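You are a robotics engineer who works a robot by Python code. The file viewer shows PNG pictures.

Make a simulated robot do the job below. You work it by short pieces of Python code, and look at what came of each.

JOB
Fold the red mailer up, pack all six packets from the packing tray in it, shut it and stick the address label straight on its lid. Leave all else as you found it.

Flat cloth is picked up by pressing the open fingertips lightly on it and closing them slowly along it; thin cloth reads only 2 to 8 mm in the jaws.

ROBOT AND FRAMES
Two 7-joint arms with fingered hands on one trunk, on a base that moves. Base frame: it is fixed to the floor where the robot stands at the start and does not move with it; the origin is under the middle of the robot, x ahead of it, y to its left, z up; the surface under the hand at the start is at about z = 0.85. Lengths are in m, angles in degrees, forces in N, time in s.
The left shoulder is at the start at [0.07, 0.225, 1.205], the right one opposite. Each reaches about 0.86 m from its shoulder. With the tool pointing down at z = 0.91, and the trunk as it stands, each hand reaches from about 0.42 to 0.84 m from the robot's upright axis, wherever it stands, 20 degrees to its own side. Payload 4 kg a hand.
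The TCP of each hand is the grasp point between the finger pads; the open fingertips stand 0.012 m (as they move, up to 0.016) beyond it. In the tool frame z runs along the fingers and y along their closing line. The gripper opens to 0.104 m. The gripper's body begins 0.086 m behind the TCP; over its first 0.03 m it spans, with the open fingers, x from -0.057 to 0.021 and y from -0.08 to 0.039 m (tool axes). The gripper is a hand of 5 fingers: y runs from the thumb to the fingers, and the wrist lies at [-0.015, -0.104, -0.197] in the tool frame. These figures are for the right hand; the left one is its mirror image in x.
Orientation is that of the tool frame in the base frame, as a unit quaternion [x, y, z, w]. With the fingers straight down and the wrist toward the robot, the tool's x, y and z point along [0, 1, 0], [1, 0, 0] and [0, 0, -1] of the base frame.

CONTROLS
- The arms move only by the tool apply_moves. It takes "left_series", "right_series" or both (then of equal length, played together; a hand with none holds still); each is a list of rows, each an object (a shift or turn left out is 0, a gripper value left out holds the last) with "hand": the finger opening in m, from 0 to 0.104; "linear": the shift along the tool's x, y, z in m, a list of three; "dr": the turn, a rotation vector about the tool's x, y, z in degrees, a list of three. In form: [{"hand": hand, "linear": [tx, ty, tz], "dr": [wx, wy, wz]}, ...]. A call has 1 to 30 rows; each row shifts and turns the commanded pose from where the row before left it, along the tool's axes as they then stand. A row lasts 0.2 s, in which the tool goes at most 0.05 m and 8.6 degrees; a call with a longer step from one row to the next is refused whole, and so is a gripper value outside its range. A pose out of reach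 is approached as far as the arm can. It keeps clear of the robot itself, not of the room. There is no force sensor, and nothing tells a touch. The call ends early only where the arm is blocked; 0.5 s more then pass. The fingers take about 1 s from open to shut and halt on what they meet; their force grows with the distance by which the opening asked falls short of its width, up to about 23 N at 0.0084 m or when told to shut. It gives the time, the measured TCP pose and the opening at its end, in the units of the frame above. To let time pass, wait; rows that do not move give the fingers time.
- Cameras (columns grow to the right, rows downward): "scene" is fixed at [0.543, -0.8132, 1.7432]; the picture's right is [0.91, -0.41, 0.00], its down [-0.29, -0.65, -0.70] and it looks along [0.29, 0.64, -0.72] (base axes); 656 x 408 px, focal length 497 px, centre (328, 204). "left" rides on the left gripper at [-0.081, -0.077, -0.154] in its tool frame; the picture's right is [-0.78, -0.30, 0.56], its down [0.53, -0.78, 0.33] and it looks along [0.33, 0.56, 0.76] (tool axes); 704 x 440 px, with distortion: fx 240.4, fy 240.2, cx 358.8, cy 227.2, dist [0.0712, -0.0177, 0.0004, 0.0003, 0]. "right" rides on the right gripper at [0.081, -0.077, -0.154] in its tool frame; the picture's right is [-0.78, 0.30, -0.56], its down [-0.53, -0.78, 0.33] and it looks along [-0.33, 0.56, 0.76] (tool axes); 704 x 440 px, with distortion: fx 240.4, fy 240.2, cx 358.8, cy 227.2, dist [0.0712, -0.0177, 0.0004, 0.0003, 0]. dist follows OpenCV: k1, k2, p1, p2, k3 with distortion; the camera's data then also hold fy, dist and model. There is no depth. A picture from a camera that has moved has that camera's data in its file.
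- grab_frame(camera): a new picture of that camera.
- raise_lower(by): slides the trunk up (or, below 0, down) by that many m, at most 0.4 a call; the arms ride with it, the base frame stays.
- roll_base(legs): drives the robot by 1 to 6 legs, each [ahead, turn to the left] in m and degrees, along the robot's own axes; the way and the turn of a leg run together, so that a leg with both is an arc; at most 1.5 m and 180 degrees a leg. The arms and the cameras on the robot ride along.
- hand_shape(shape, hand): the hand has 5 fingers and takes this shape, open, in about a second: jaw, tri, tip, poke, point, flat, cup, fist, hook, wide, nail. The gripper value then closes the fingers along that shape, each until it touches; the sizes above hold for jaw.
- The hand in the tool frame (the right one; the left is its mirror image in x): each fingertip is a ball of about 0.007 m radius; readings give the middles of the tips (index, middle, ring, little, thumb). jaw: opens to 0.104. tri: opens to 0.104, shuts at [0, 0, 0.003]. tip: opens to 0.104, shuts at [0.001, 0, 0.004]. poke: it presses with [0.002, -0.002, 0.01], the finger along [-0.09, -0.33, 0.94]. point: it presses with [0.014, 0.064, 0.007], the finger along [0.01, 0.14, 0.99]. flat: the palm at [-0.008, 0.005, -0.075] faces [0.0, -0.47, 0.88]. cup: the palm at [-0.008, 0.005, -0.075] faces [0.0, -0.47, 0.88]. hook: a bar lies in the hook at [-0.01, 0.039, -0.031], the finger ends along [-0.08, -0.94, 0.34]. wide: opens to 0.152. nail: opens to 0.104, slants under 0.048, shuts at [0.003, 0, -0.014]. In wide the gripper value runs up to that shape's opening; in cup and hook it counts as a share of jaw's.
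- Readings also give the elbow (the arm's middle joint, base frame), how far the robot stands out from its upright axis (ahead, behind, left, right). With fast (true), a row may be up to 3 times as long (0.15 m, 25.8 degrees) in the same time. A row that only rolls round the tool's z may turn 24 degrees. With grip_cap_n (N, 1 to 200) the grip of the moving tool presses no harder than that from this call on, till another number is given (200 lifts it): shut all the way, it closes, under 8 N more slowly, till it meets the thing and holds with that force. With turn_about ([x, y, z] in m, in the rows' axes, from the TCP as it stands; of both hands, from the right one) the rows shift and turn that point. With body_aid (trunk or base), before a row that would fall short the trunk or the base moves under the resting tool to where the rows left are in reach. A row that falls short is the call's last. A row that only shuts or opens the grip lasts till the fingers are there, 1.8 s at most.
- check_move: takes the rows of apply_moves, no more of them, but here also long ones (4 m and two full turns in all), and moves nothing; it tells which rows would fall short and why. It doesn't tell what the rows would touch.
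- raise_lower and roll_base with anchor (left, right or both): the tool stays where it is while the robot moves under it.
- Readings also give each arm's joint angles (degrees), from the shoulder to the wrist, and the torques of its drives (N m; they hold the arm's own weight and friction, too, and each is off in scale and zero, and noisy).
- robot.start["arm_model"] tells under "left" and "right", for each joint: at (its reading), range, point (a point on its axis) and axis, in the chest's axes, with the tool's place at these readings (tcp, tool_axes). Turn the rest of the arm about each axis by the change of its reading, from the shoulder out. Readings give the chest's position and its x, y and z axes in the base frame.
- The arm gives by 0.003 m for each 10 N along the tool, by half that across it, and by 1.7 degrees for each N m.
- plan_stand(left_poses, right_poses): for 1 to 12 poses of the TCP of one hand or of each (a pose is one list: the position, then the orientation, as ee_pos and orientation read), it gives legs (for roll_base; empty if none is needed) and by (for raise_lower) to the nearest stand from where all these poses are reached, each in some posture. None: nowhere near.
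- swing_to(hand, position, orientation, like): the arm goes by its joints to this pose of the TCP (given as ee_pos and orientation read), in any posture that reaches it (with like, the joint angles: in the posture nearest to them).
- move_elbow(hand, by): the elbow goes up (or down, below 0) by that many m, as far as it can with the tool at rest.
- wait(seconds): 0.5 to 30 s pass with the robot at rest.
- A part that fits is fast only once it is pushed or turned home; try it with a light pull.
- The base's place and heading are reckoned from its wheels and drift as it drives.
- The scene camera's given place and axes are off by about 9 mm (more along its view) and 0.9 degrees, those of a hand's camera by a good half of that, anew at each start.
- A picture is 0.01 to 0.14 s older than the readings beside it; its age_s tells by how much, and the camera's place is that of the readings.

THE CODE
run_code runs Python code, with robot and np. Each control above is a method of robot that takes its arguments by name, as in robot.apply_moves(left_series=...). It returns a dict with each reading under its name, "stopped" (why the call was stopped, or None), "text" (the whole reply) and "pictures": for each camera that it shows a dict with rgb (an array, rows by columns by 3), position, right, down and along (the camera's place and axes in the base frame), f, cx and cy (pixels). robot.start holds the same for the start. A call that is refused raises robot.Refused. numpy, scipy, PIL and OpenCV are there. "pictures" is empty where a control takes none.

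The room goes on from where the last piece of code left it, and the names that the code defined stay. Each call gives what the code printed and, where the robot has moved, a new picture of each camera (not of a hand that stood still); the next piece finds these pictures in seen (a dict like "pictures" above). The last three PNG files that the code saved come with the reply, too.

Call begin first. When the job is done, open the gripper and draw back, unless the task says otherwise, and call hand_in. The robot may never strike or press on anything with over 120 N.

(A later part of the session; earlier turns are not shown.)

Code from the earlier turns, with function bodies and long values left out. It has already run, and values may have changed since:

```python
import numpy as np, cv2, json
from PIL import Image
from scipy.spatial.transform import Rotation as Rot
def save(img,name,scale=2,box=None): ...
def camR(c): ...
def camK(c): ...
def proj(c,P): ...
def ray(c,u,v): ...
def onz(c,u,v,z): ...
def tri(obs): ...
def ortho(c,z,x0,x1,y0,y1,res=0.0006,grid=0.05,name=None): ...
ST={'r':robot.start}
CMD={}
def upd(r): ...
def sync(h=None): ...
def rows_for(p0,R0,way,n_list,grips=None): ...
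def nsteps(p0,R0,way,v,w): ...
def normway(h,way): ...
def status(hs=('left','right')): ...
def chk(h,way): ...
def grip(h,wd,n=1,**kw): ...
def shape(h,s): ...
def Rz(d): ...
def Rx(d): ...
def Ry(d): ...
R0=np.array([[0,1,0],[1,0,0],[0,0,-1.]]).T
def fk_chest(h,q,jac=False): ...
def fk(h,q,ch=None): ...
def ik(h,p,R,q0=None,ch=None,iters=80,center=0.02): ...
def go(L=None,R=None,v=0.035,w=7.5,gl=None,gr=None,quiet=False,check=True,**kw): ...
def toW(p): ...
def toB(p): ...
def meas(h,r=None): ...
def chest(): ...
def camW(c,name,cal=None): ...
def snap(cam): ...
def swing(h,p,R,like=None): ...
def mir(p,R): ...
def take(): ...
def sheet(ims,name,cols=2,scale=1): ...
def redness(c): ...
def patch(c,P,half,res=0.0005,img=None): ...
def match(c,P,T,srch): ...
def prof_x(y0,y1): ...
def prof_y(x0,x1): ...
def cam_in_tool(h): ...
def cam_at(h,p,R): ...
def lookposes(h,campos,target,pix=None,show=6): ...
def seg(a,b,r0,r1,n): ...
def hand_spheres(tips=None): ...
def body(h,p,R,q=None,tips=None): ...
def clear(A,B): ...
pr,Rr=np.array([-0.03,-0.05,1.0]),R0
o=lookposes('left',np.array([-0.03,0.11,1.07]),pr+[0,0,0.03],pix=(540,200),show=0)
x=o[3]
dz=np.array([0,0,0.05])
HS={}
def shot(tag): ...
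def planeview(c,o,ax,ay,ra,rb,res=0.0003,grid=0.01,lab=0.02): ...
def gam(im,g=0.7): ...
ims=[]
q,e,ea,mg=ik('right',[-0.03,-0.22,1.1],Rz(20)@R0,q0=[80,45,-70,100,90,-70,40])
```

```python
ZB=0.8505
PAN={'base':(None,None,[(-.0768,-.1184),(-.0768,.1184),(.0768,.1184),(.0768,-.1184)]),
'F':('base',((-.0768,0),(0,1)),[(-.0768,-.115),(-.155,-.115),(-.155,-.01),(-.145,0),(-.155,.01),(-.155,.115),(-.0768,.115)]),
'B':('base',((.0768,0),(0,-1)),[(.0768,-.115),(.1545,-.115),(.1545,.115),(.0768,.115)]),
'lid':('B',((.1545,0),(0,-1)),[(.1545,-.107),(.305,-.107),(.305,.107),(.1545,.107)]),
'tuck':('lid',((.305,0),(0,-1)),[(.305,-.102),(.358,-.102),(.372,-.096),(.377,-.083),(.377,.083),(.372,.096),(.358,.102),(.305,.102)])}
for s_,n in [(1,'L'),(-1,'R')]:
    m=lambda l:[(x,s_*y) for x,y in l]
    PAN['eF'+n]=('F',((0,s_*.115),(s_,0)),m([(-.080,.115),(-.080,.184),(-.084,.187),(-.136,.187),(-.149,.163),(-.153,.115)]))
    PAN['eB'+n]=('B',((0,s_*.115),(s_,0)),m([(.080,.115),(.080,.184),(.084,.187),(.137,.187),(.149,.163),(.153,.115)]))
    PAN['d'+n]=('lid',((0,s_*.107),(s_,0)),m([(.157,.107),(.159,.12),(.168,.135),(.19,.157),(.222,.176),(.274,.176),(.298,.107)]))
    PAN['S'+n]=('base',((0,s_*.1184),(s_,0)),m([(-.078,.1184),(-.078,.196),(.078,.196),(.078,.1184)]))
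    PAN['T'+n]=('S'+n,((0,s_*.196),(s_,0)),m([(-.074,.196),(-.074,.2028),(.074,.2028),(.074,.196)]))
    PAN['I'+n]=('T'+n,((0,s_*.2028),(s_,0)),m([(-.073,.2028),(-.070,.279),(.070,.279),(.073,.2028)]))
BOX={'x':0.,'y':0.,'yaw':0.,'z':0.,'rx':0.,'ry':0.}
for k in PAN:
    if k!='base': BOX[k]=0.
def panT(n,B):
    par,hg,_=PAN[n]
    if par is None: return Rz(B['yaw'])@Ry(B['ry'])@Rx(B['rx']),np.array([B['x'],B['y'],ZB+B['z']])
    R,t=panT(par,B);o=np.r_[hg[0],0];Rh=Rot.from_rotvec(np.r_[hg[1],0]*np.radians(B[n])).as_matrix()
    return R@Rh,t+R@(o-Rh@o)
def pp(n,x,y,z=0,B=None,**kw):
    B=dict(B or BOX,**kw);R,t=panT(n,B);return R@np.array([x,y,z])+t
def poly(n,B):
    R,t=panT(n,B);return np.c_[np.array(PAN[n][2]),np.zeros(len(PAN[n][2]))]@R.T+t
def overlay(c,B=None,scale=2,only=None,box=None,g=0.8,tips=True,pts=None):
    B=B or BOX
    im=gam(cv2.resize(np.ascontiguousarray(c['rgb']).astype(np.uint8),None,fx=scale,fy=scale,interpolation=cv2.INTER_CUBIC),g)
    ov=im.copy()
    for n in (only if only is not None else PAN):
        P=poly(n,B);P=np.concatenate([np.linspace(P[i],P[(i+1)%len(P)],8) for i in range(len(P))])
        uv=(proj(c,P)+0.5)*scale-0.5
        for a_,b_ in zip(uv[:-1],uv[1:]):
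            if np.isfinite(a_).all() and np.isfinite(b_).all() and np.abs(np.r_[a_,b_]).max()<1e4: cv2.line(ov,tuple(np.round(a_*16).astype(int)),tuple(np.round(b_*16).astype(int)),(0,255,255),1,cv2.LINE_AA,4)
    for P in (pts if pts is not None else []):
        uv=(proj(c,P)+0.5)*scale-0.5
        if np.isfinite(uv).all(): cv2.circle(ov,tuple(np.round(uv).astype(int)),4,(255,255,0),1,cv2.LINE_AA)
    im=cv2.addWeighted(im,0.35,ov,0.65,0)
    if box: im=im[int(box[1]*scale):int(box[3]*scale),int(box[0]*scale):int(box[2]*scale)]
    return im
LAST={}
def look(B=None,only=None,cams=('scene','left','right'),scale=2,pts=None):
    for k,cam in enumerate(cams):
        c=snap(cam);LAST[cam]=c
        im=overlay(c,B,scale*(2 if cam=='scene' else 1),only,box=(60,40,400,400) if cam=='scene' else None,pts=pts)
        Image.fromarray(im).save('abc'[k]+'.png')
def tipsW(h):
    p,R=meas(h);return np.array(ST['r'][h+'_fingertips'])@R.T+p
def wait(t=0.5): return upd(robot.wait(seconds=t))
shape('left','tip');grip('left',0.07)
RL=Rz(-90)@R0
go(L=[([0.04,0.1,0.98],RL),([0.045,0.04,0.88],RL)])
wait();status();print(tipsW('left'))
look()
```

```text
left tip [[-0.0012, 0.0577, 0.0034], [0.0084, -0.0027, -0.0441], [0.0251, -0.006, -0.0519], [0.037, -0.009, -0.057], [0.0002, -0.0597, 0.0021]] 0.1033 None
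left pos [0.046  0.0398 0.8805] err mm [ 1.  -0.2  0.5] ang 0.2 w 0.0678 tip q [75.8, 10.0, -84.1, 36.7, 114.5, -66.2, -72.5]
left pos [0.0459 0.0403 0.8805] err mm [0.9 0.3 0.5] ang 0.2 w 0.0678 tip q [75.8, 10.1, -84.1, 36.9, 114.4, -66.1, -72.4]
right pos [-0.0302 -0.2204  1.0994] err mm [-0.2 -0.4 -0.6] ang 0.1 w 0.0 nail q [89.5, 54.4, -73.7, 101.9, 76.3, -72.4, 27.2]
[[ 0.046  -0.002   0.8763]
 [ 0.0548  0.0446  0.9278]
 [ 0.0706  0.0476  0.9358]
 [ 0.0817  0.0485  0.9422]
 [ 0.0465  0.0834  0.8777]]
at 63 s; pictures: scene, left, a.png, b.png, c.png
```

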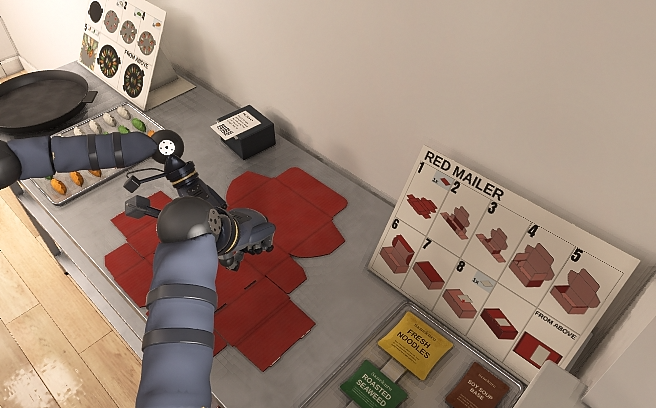

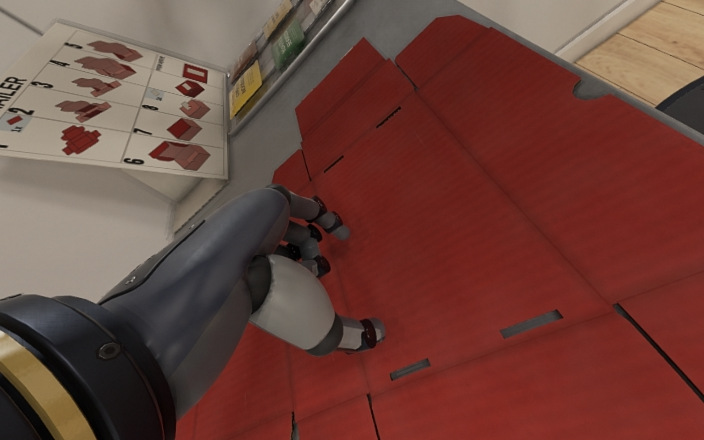

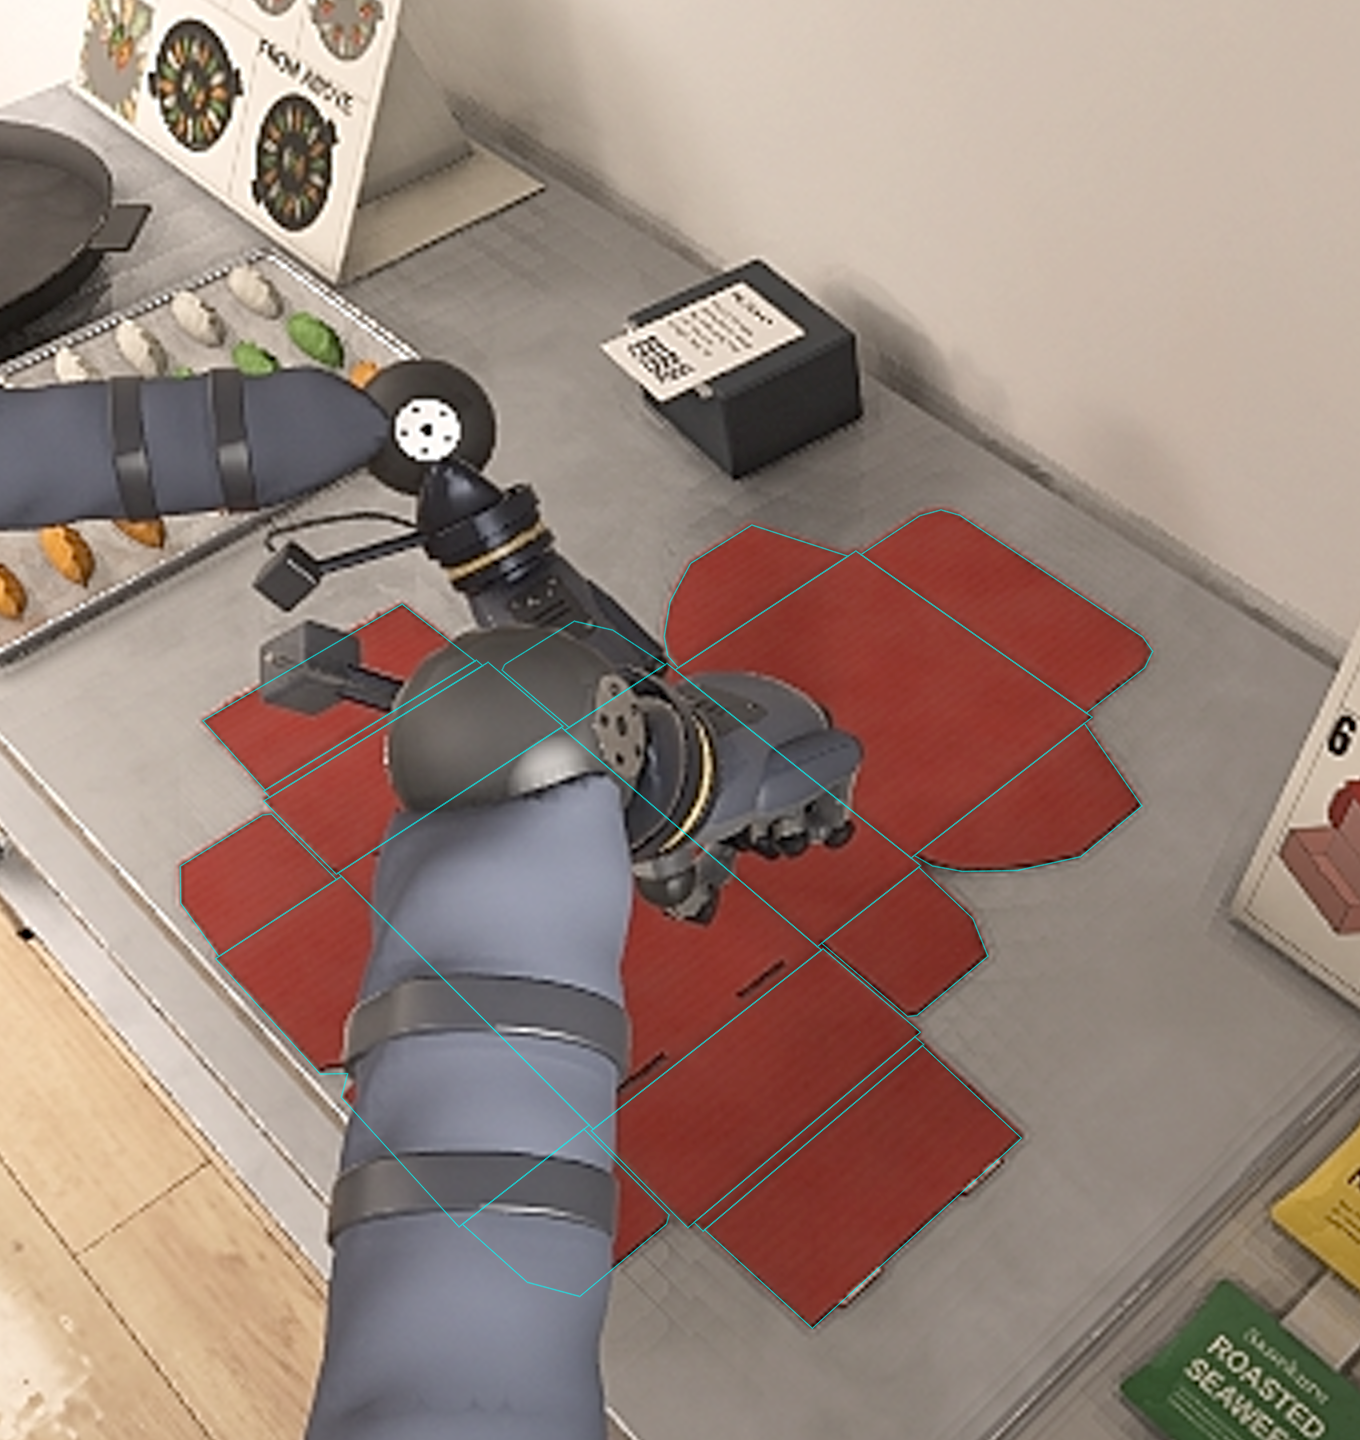

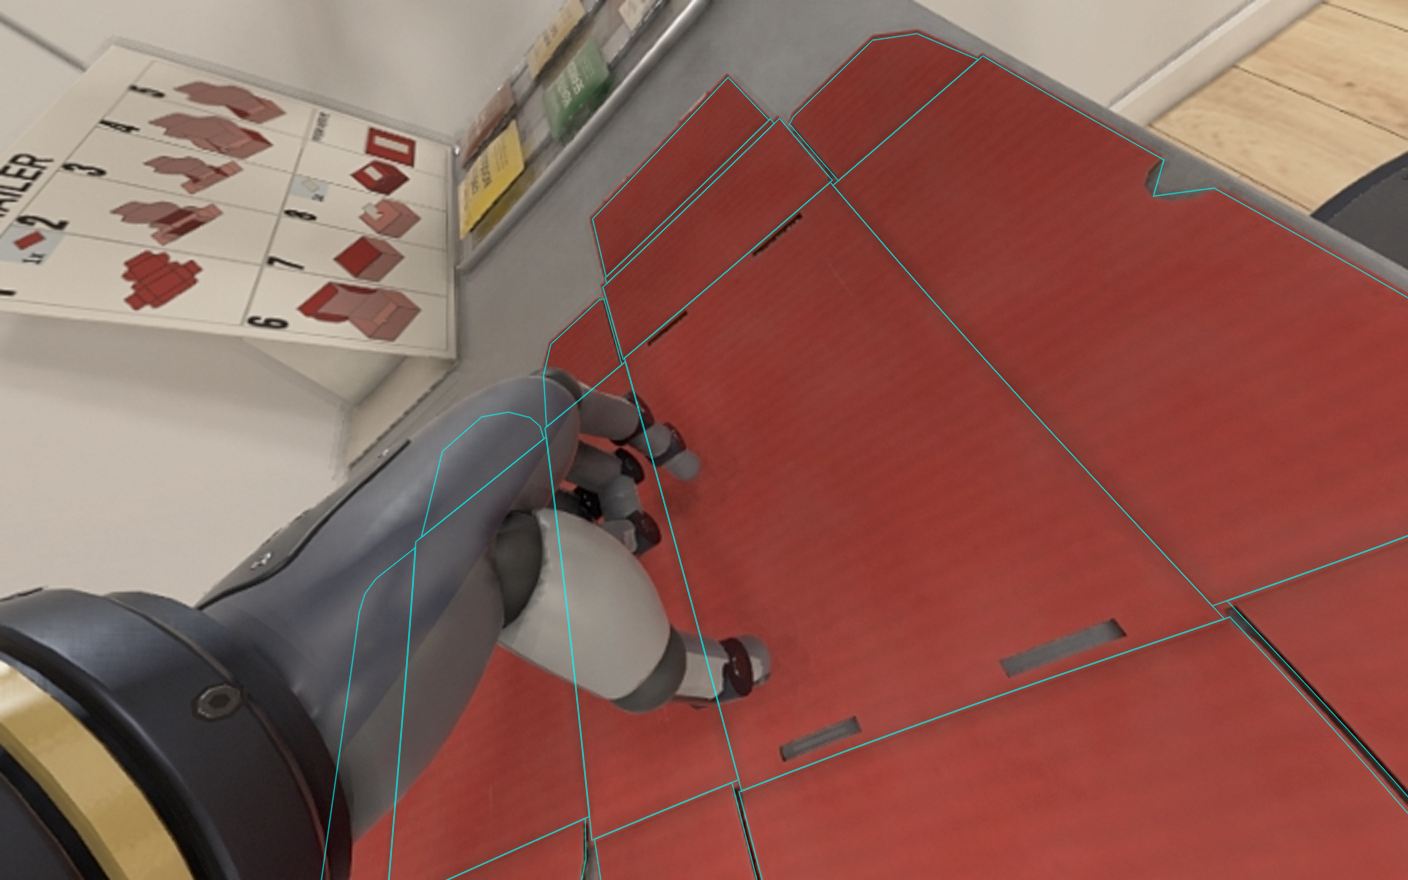

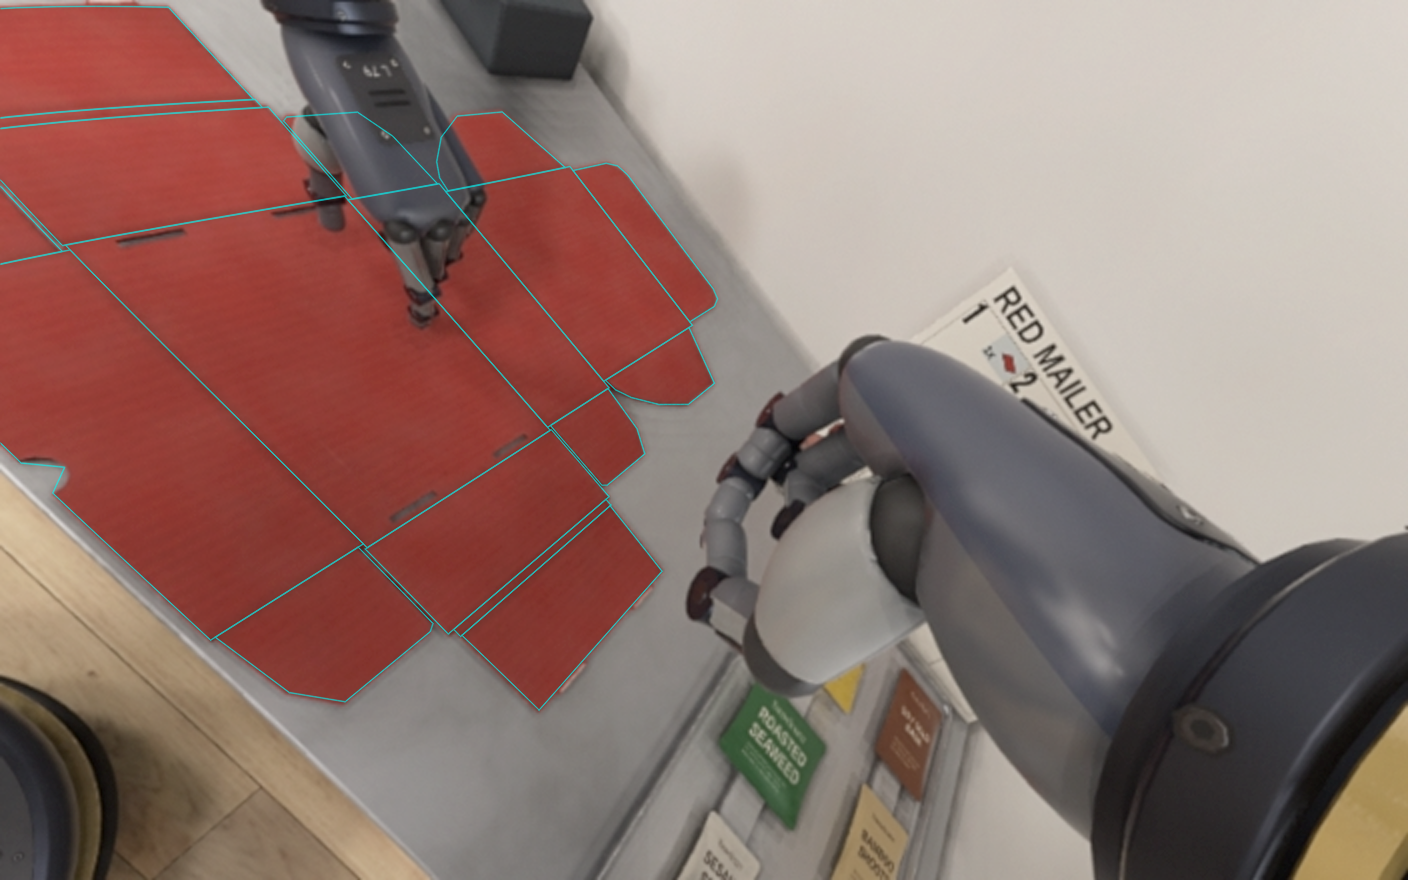

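```python
def probe(h,zs,xy=None):
    for z in zs:
        p=CMD[h][0].copy();p[2]=z
        go(**{h[0].upper():(p,None)},quiet=True,check=False,v=0.01);wait(0.5)
        print('%.4f'%z,np.round((meas(h)[0]-p)*1000,1),'tips z',tipsW(h)[[0,4],2],np.array(ST['r'][h+'_fingertips'])[[0,4]].ravel(),ST['r'][h+'_joint torques'])
probe('left',[0.868,0.865,0.863,0.861,0.859])
```

```text
0.8680 [ 2.1  0.8 -0.1] tips z [0.8637 0.8651] [ 0.0001  0.0423  0.0043  0.0007 -0.0431  0.0027] [14.35, -0.36, 2.54, 0.53, 0.92, 0.17, -0.02]
0.8650 [ 2.3  1.7 -0.5] tips z [0.8603 0.8617] [ 0.0001  0.0423  0.0043  0.0007 -0.0431  0.0027] [14.8, 0.39, 2.62, 0.43, 0.95, 0.13, -0.02]
0.8630 [ 1.1 -0.1  1. ] tips z [0.8598 0.8612] [ 0.0001  0.0423  0.0043  0.0007 -0.0431  0.0027] [13.38, 0.41, 2.16, 0.4, 0.67, 0.16, -0.07]
0.8610 [ 1.  -1.1  3.5] tips z [0.8595 0.861 ] [-0.0001  0.0348  0.0053 -0.0003 -0.0315  0.0032] [11.36, 1.4, 0.83, -0.09, -0.59, 0.06, -0.09]
0.8590 [ 1.5 -1.1  6.3] tips z [0.8613 0.8626] [ 0.0008  0.0388  0.0042  0.0002 -0.0389  0.0025] [10.21, 0.83, 0.57, -0.08, -0.54, 0.03, -0.17]
at 69 s; pictures: scene, left
```

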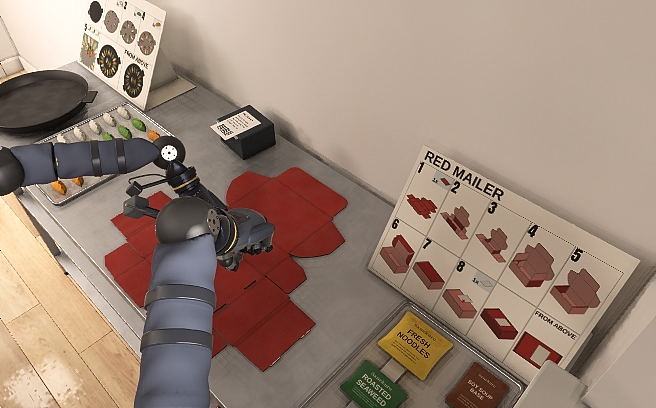

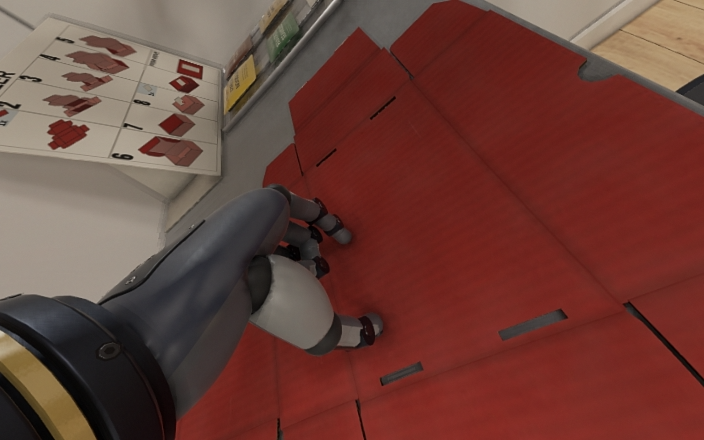

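```python
for i in range(3):
    wait(0.5);print(np.array(ST['r']['left_fingertips'])[[0,4]].ravel(),ST['r']['left_gripper_width'])
go(L=([0.01,0.04,0.860],None),v=0.008)
wait();print(tipsW('left')[[0,4]],np.array(ST['r']['left_fingertips'])[[0,4]].ravel())
BOX['x']=-0.035
look(cams=('left','right'),scale=1.5)
```

```text
[ 0.0008  0.0388  0.0042  0.0002 -0.0389  0.0025] 0.0623
[ 0.0008  0.0388  0.0042  0.0002 -0.0389  0.0025] 0.0623
[ 0.0008  0.0388  0.0042  0.0002 -0.0389  0.0025] 0.0623
left pos [0.0129 0.0392 0.8643] err mm [ 2.9 -0.8  4.3] ang 0.3 w 0.0682 tip q [74.3, 17.6, -87.3, 53.1, 113.0, -59.4, -65.1]
[[ 0.0131 -0.0036  0.8598]
 [ 0.0149  0.0812  0.8612]] [ 0.0002  0.0429  0.0046  0.0022 -0.0419  0.003 ]
at 72 s; pictures: scene, left, a.png, b.png
```

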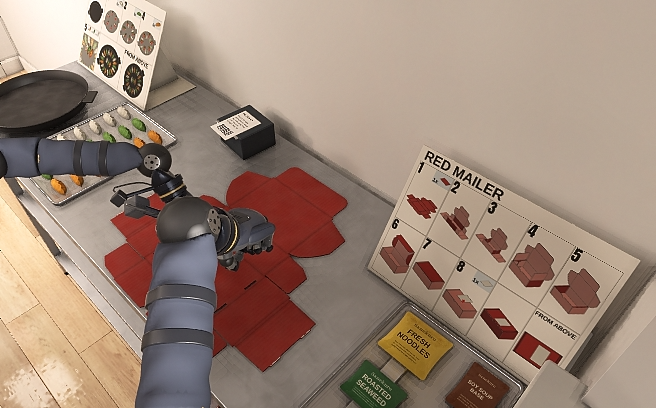

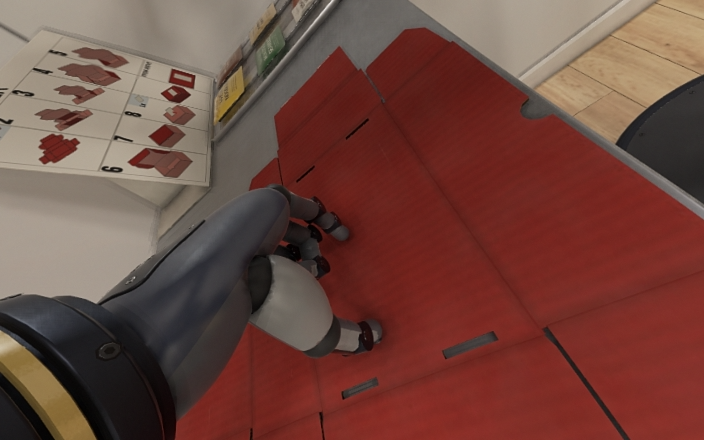

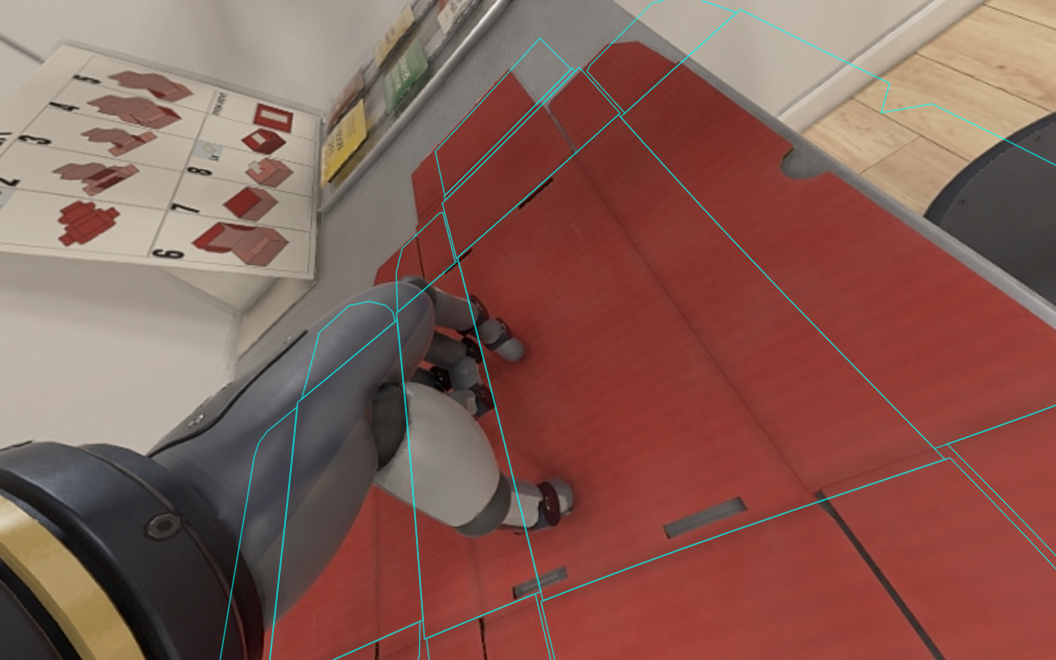

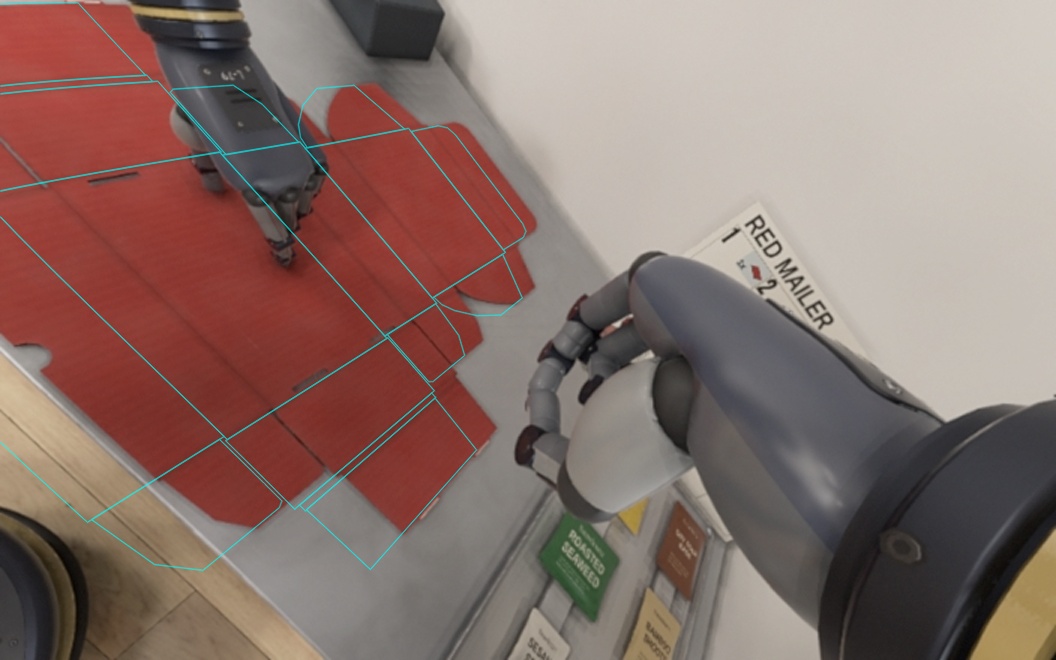

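```python
BOX['x']=0
go(L=([0.01,0.04,0.875],None),quiet=True);grip('left',0.05)
go(L=[([0.05,0.07,0.875],None),([0.05,0.07,0.860],None)],v=0.015)
grip('right',0.046)
def tcp_for(h,pt,R,k,off=(0,0,0)):
    t=np.array(ST['r'][h+'_fingertips'])[k]+np.array(off);return np.asarray(pt,float)-R@t
def pair(pl=None,pr=None):
    B={}
    for h,x in (('left',pl),('right',pr)):
        if x is None: x=CMD[h]
        q,e,ea,mg=ik(h,x[0],x[1],iters=40);B[h]=body(h,x[0],x[1],q);print(h,'ik err %.4f margin %.0f'%(e,mg),np.round(q),'minz %.3f'%(B[h][:,2]-B[h][:,3]).min())
    print('clear %.3f'%clear(B['left'],B['right']));return B
RN=Ry(-8)@R0;NAILT=(0,0.005,0.009)
p=tcp_for('right',[-0.159,-0.06,0.85],RN,4,NAILT);print(p,ST['r']['right_fingertips'])
pair(pr=(p,RN));pair(pr=(p+[0.13,0,0.05],RN))
go(R=[(p+[0,-0.04,0.1],RN),(p+[0,0,0.012],RN)]);wait()
print(tipsW('right')[[0,4]])
look(cams=('left','right'),scale=2)
```

```text
left pos [0.0519 0.0702 0.8652] err mm [1.9 0.2 5.2] ang 0.3 w 0.0503 tip q [74.3, 10.8, -82.5, 32.4, 115.0, -67.8, -78.0]
[-0.1336 -0.061   0.848 ] [[0.001, 0.0307, -0.0137], [-0.0086, -0.003, -0.0475], [-0.0246, -0.0066, -0.0561], [-0.0365, -0.0081, -0.0624], [0.001, -0.0299, -0.0145]]
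left ik err 0.0000 margin 31 [ 69.  10. -65.  33.  98. -72. -77.] minz 0.850
right ik err 0.0000 margin 25 [ 53.  33. -85. 119.  11. -85.  84.] minz 0.850
clear 0.149
left ik err 0.0000 margin 31 [ 69.  10. -65.  33.  98. -72. -77.] minz 0.850
right ik err 0.0000 margin 42 [ 66.  28. -82.  97.  26. -73.  74.] minz 0.900
clear 0.077
right pos [-0.1328 -0.0603  0.8596] err mm [ 0.8  0.7 -0.4] ang 0.3 w 0.0456 nail q [64.0, 33.5, -94.9, 120.0, 16.4, -84.8, 92.0]
[[-0.1043 -0.0588  0.8775]
 [-0.1645 -0.059   0.8699]]
at 81 s; pictures: scene, right, left, a.png, b.png
```

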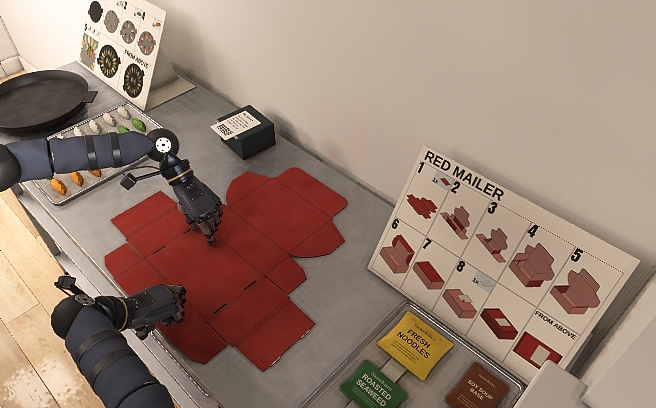

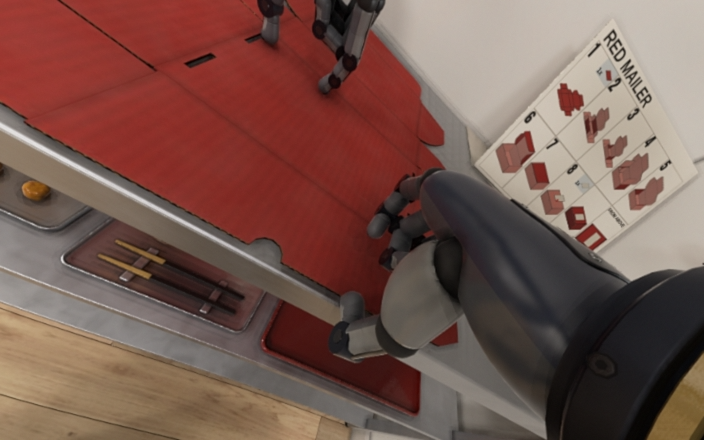

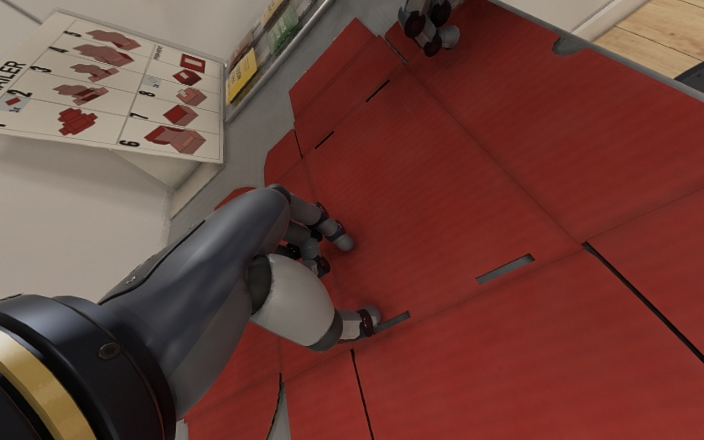

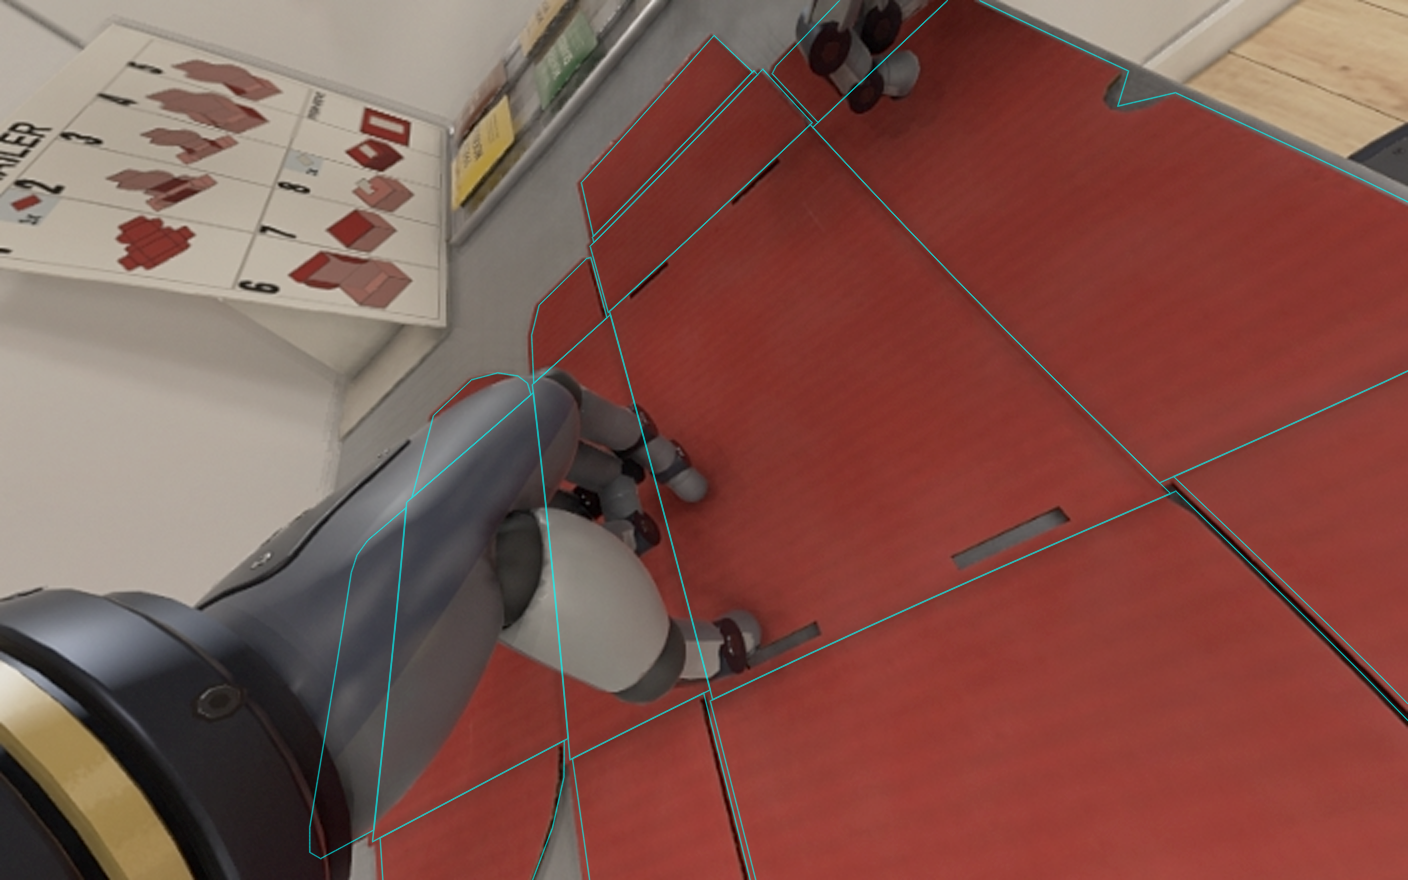

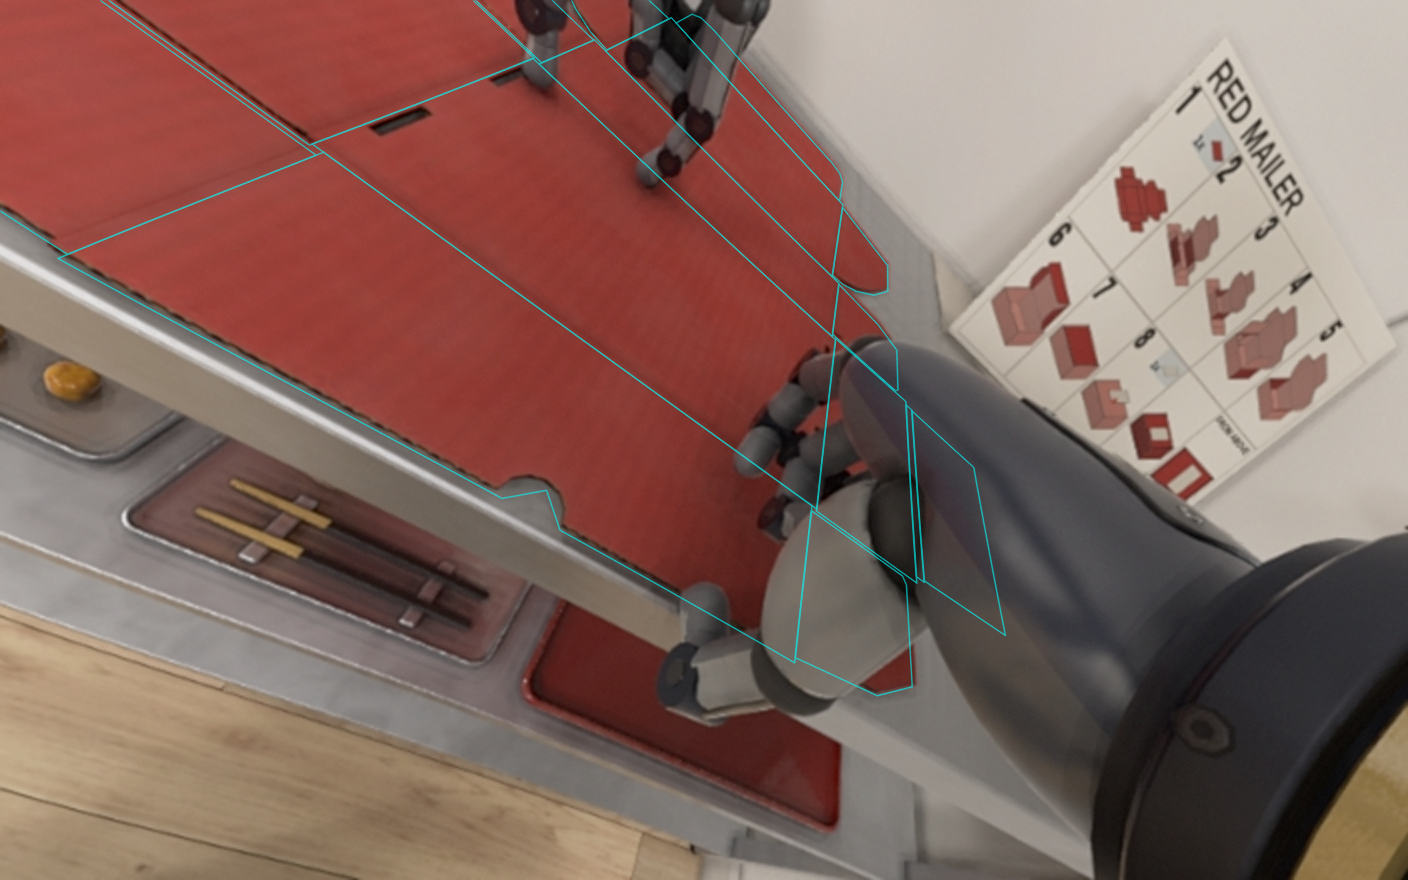

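```python
probe('right',[0.851,0.848,0.846])
ims=[]
def crop(cam,box,s=3):
    c=snap(cam);LAST[cam]=c;return gam(cv2.resize(np.ascontiguousarray(c['rgb'][box[1]:box[3],box[0]:box[2]]),None,fx=s,fy=s,interpolation=cv2.INTER_CUBIC),0.8)
def rel(h,d,**kw):
    return go(**{h[0].upper():(CMD[h][0]+np.array(d,float),None)},**kw)
ims.append(crop('right',(230,200,430,380)))
for i in range(3):
    rel('right',[0.005,0,0],v=0.003,check=False);wait();print(tipsW('right')[4],ST['r']['right_fingertips'][4]);ims.append(crop('right',(230,200,430,380)))
sheet(ims,'a.png',2)
```

```text
0.8510 [-0.1  0.1 -1.7] tips z [0.8671 0.8595] [ 0.001   0.0307 -0.0137  0.001  -0.0299 -0.0145] [13.33, 0.22, 5.73, 1.72, -0.93, -0.18, -0.05]
0.8480 [-0.4 -0.   1.1] tips z [0.8669 0.8593] [ 0.001   0.0307 -0.0137  0.001  -0.0299 -0.0145] [13.32, -0.58, 5.86, 1.5, -0.86, -0.2, -0.12]
0.8460 [-0.5 -0.8  1.1] tips z [0.8648 0.8574] [ 0.001   0.0307 -0.0137  0.001  -0.0299 -0.0145] [12.29, 0.21, 4.86, 1.34, -0.54, -0.2, -0.14]
right pos [-0.1313 -0.0612  0.8479] err mm [-2.8 -0.2  1.9] ang 0.4 w 0.0469 nail q [63.8, 33.2, -96.2, 118.1, 15.8, -82.8, 92.6]
[-0.164  -0.0599  0.8582] [0.0016, -0.0313, -0.0152]
right pos [-0.1267 -0.0617  0.8471] err mm [-3.2 -0.7  1.1] ang 0.5 w 0.0464 nail q [63.9, 33.2, -96.0, 117.5, 16.1, -82.2, 92.2]
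[-0.1597 -0.0609  0.8561] [0.0011, -0.0318, -0.0132]
right pos [-0.1215 -0.0615  0.8477] err mm [-2.9 -0.5  1.7] ang 0.4 w 0.0446 nail q [64.0, 33.1, -95.7, 116.6, 16.5, -81.5, 91.7]
[-0.1537 -0.0611  0.8579] [0.0006, -0.031, -0.0142]
at 89 s; pictures: scene, right, a.png
```

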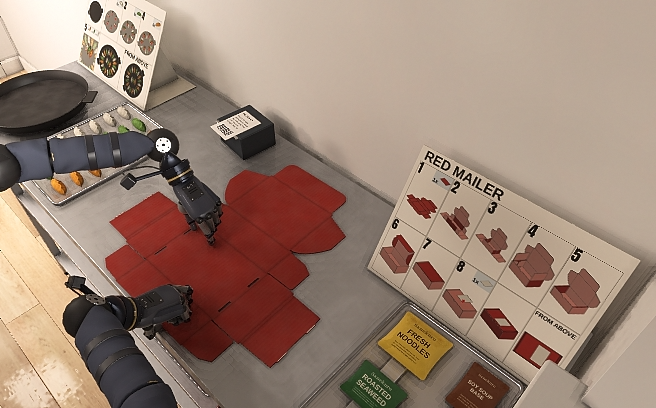

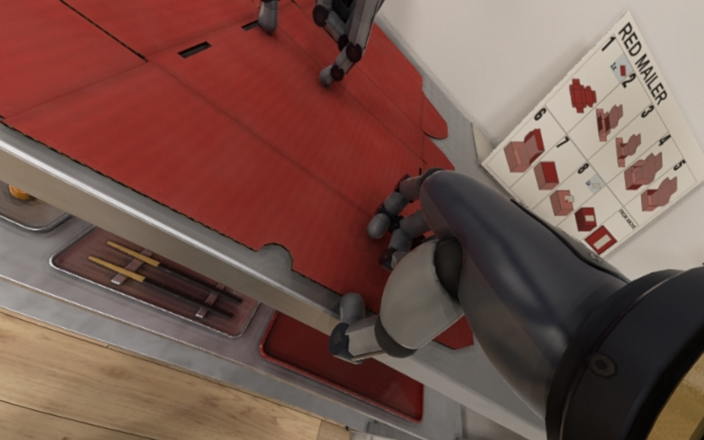

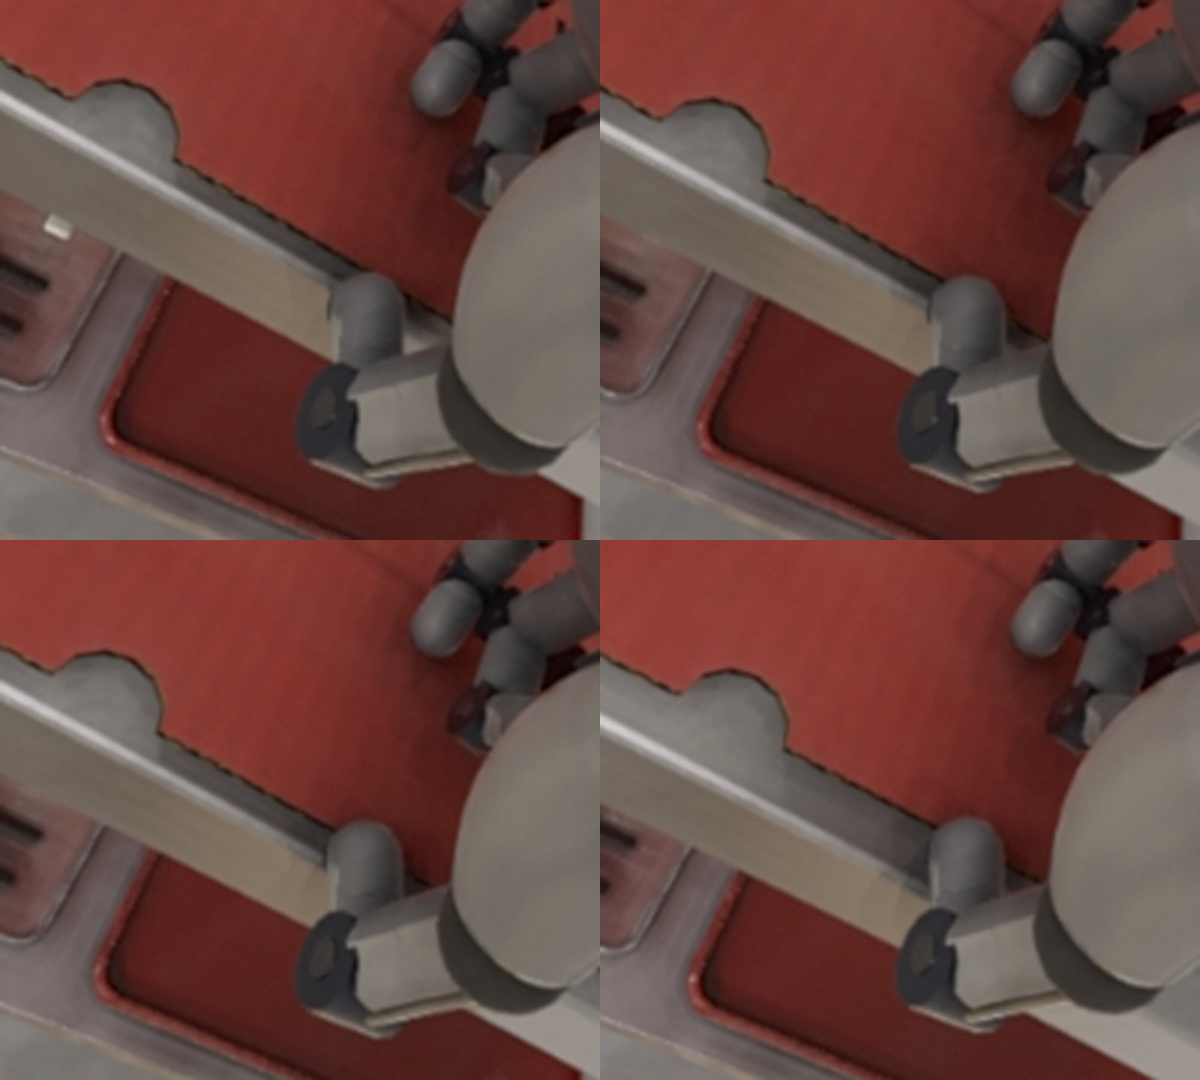

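```python
ims=[]
for d in [[0.001,0,0.005],[0.002,0,0.005],[0.002,0,0.005],[0.002,0,0.005]]:
    rel('right',d,v=0.003,check=False,quiet=True);wait();print(tipsW('right')[4],ST['r']['right_fingertips'][4]);ims.append(crop('right',(130,140,430,380),2))
sheet(ims,'a.png',2)
```

```text
[-0.1505 -0.0614  0.86  ] [0.0007, -0.031, -0.0135]
[-0.1481 -0.0599  0.8664] [0.0013, -0.0309, -0.0154]
[-0.1455 -0.0604  0.8726] [0.0013, -0.0309, -0.0154]
[-0.1446 -0.0598  0.8768] [0.0013, -0.0309, -0.0154]
at 94 s; pictures: scene, right, a.png
```

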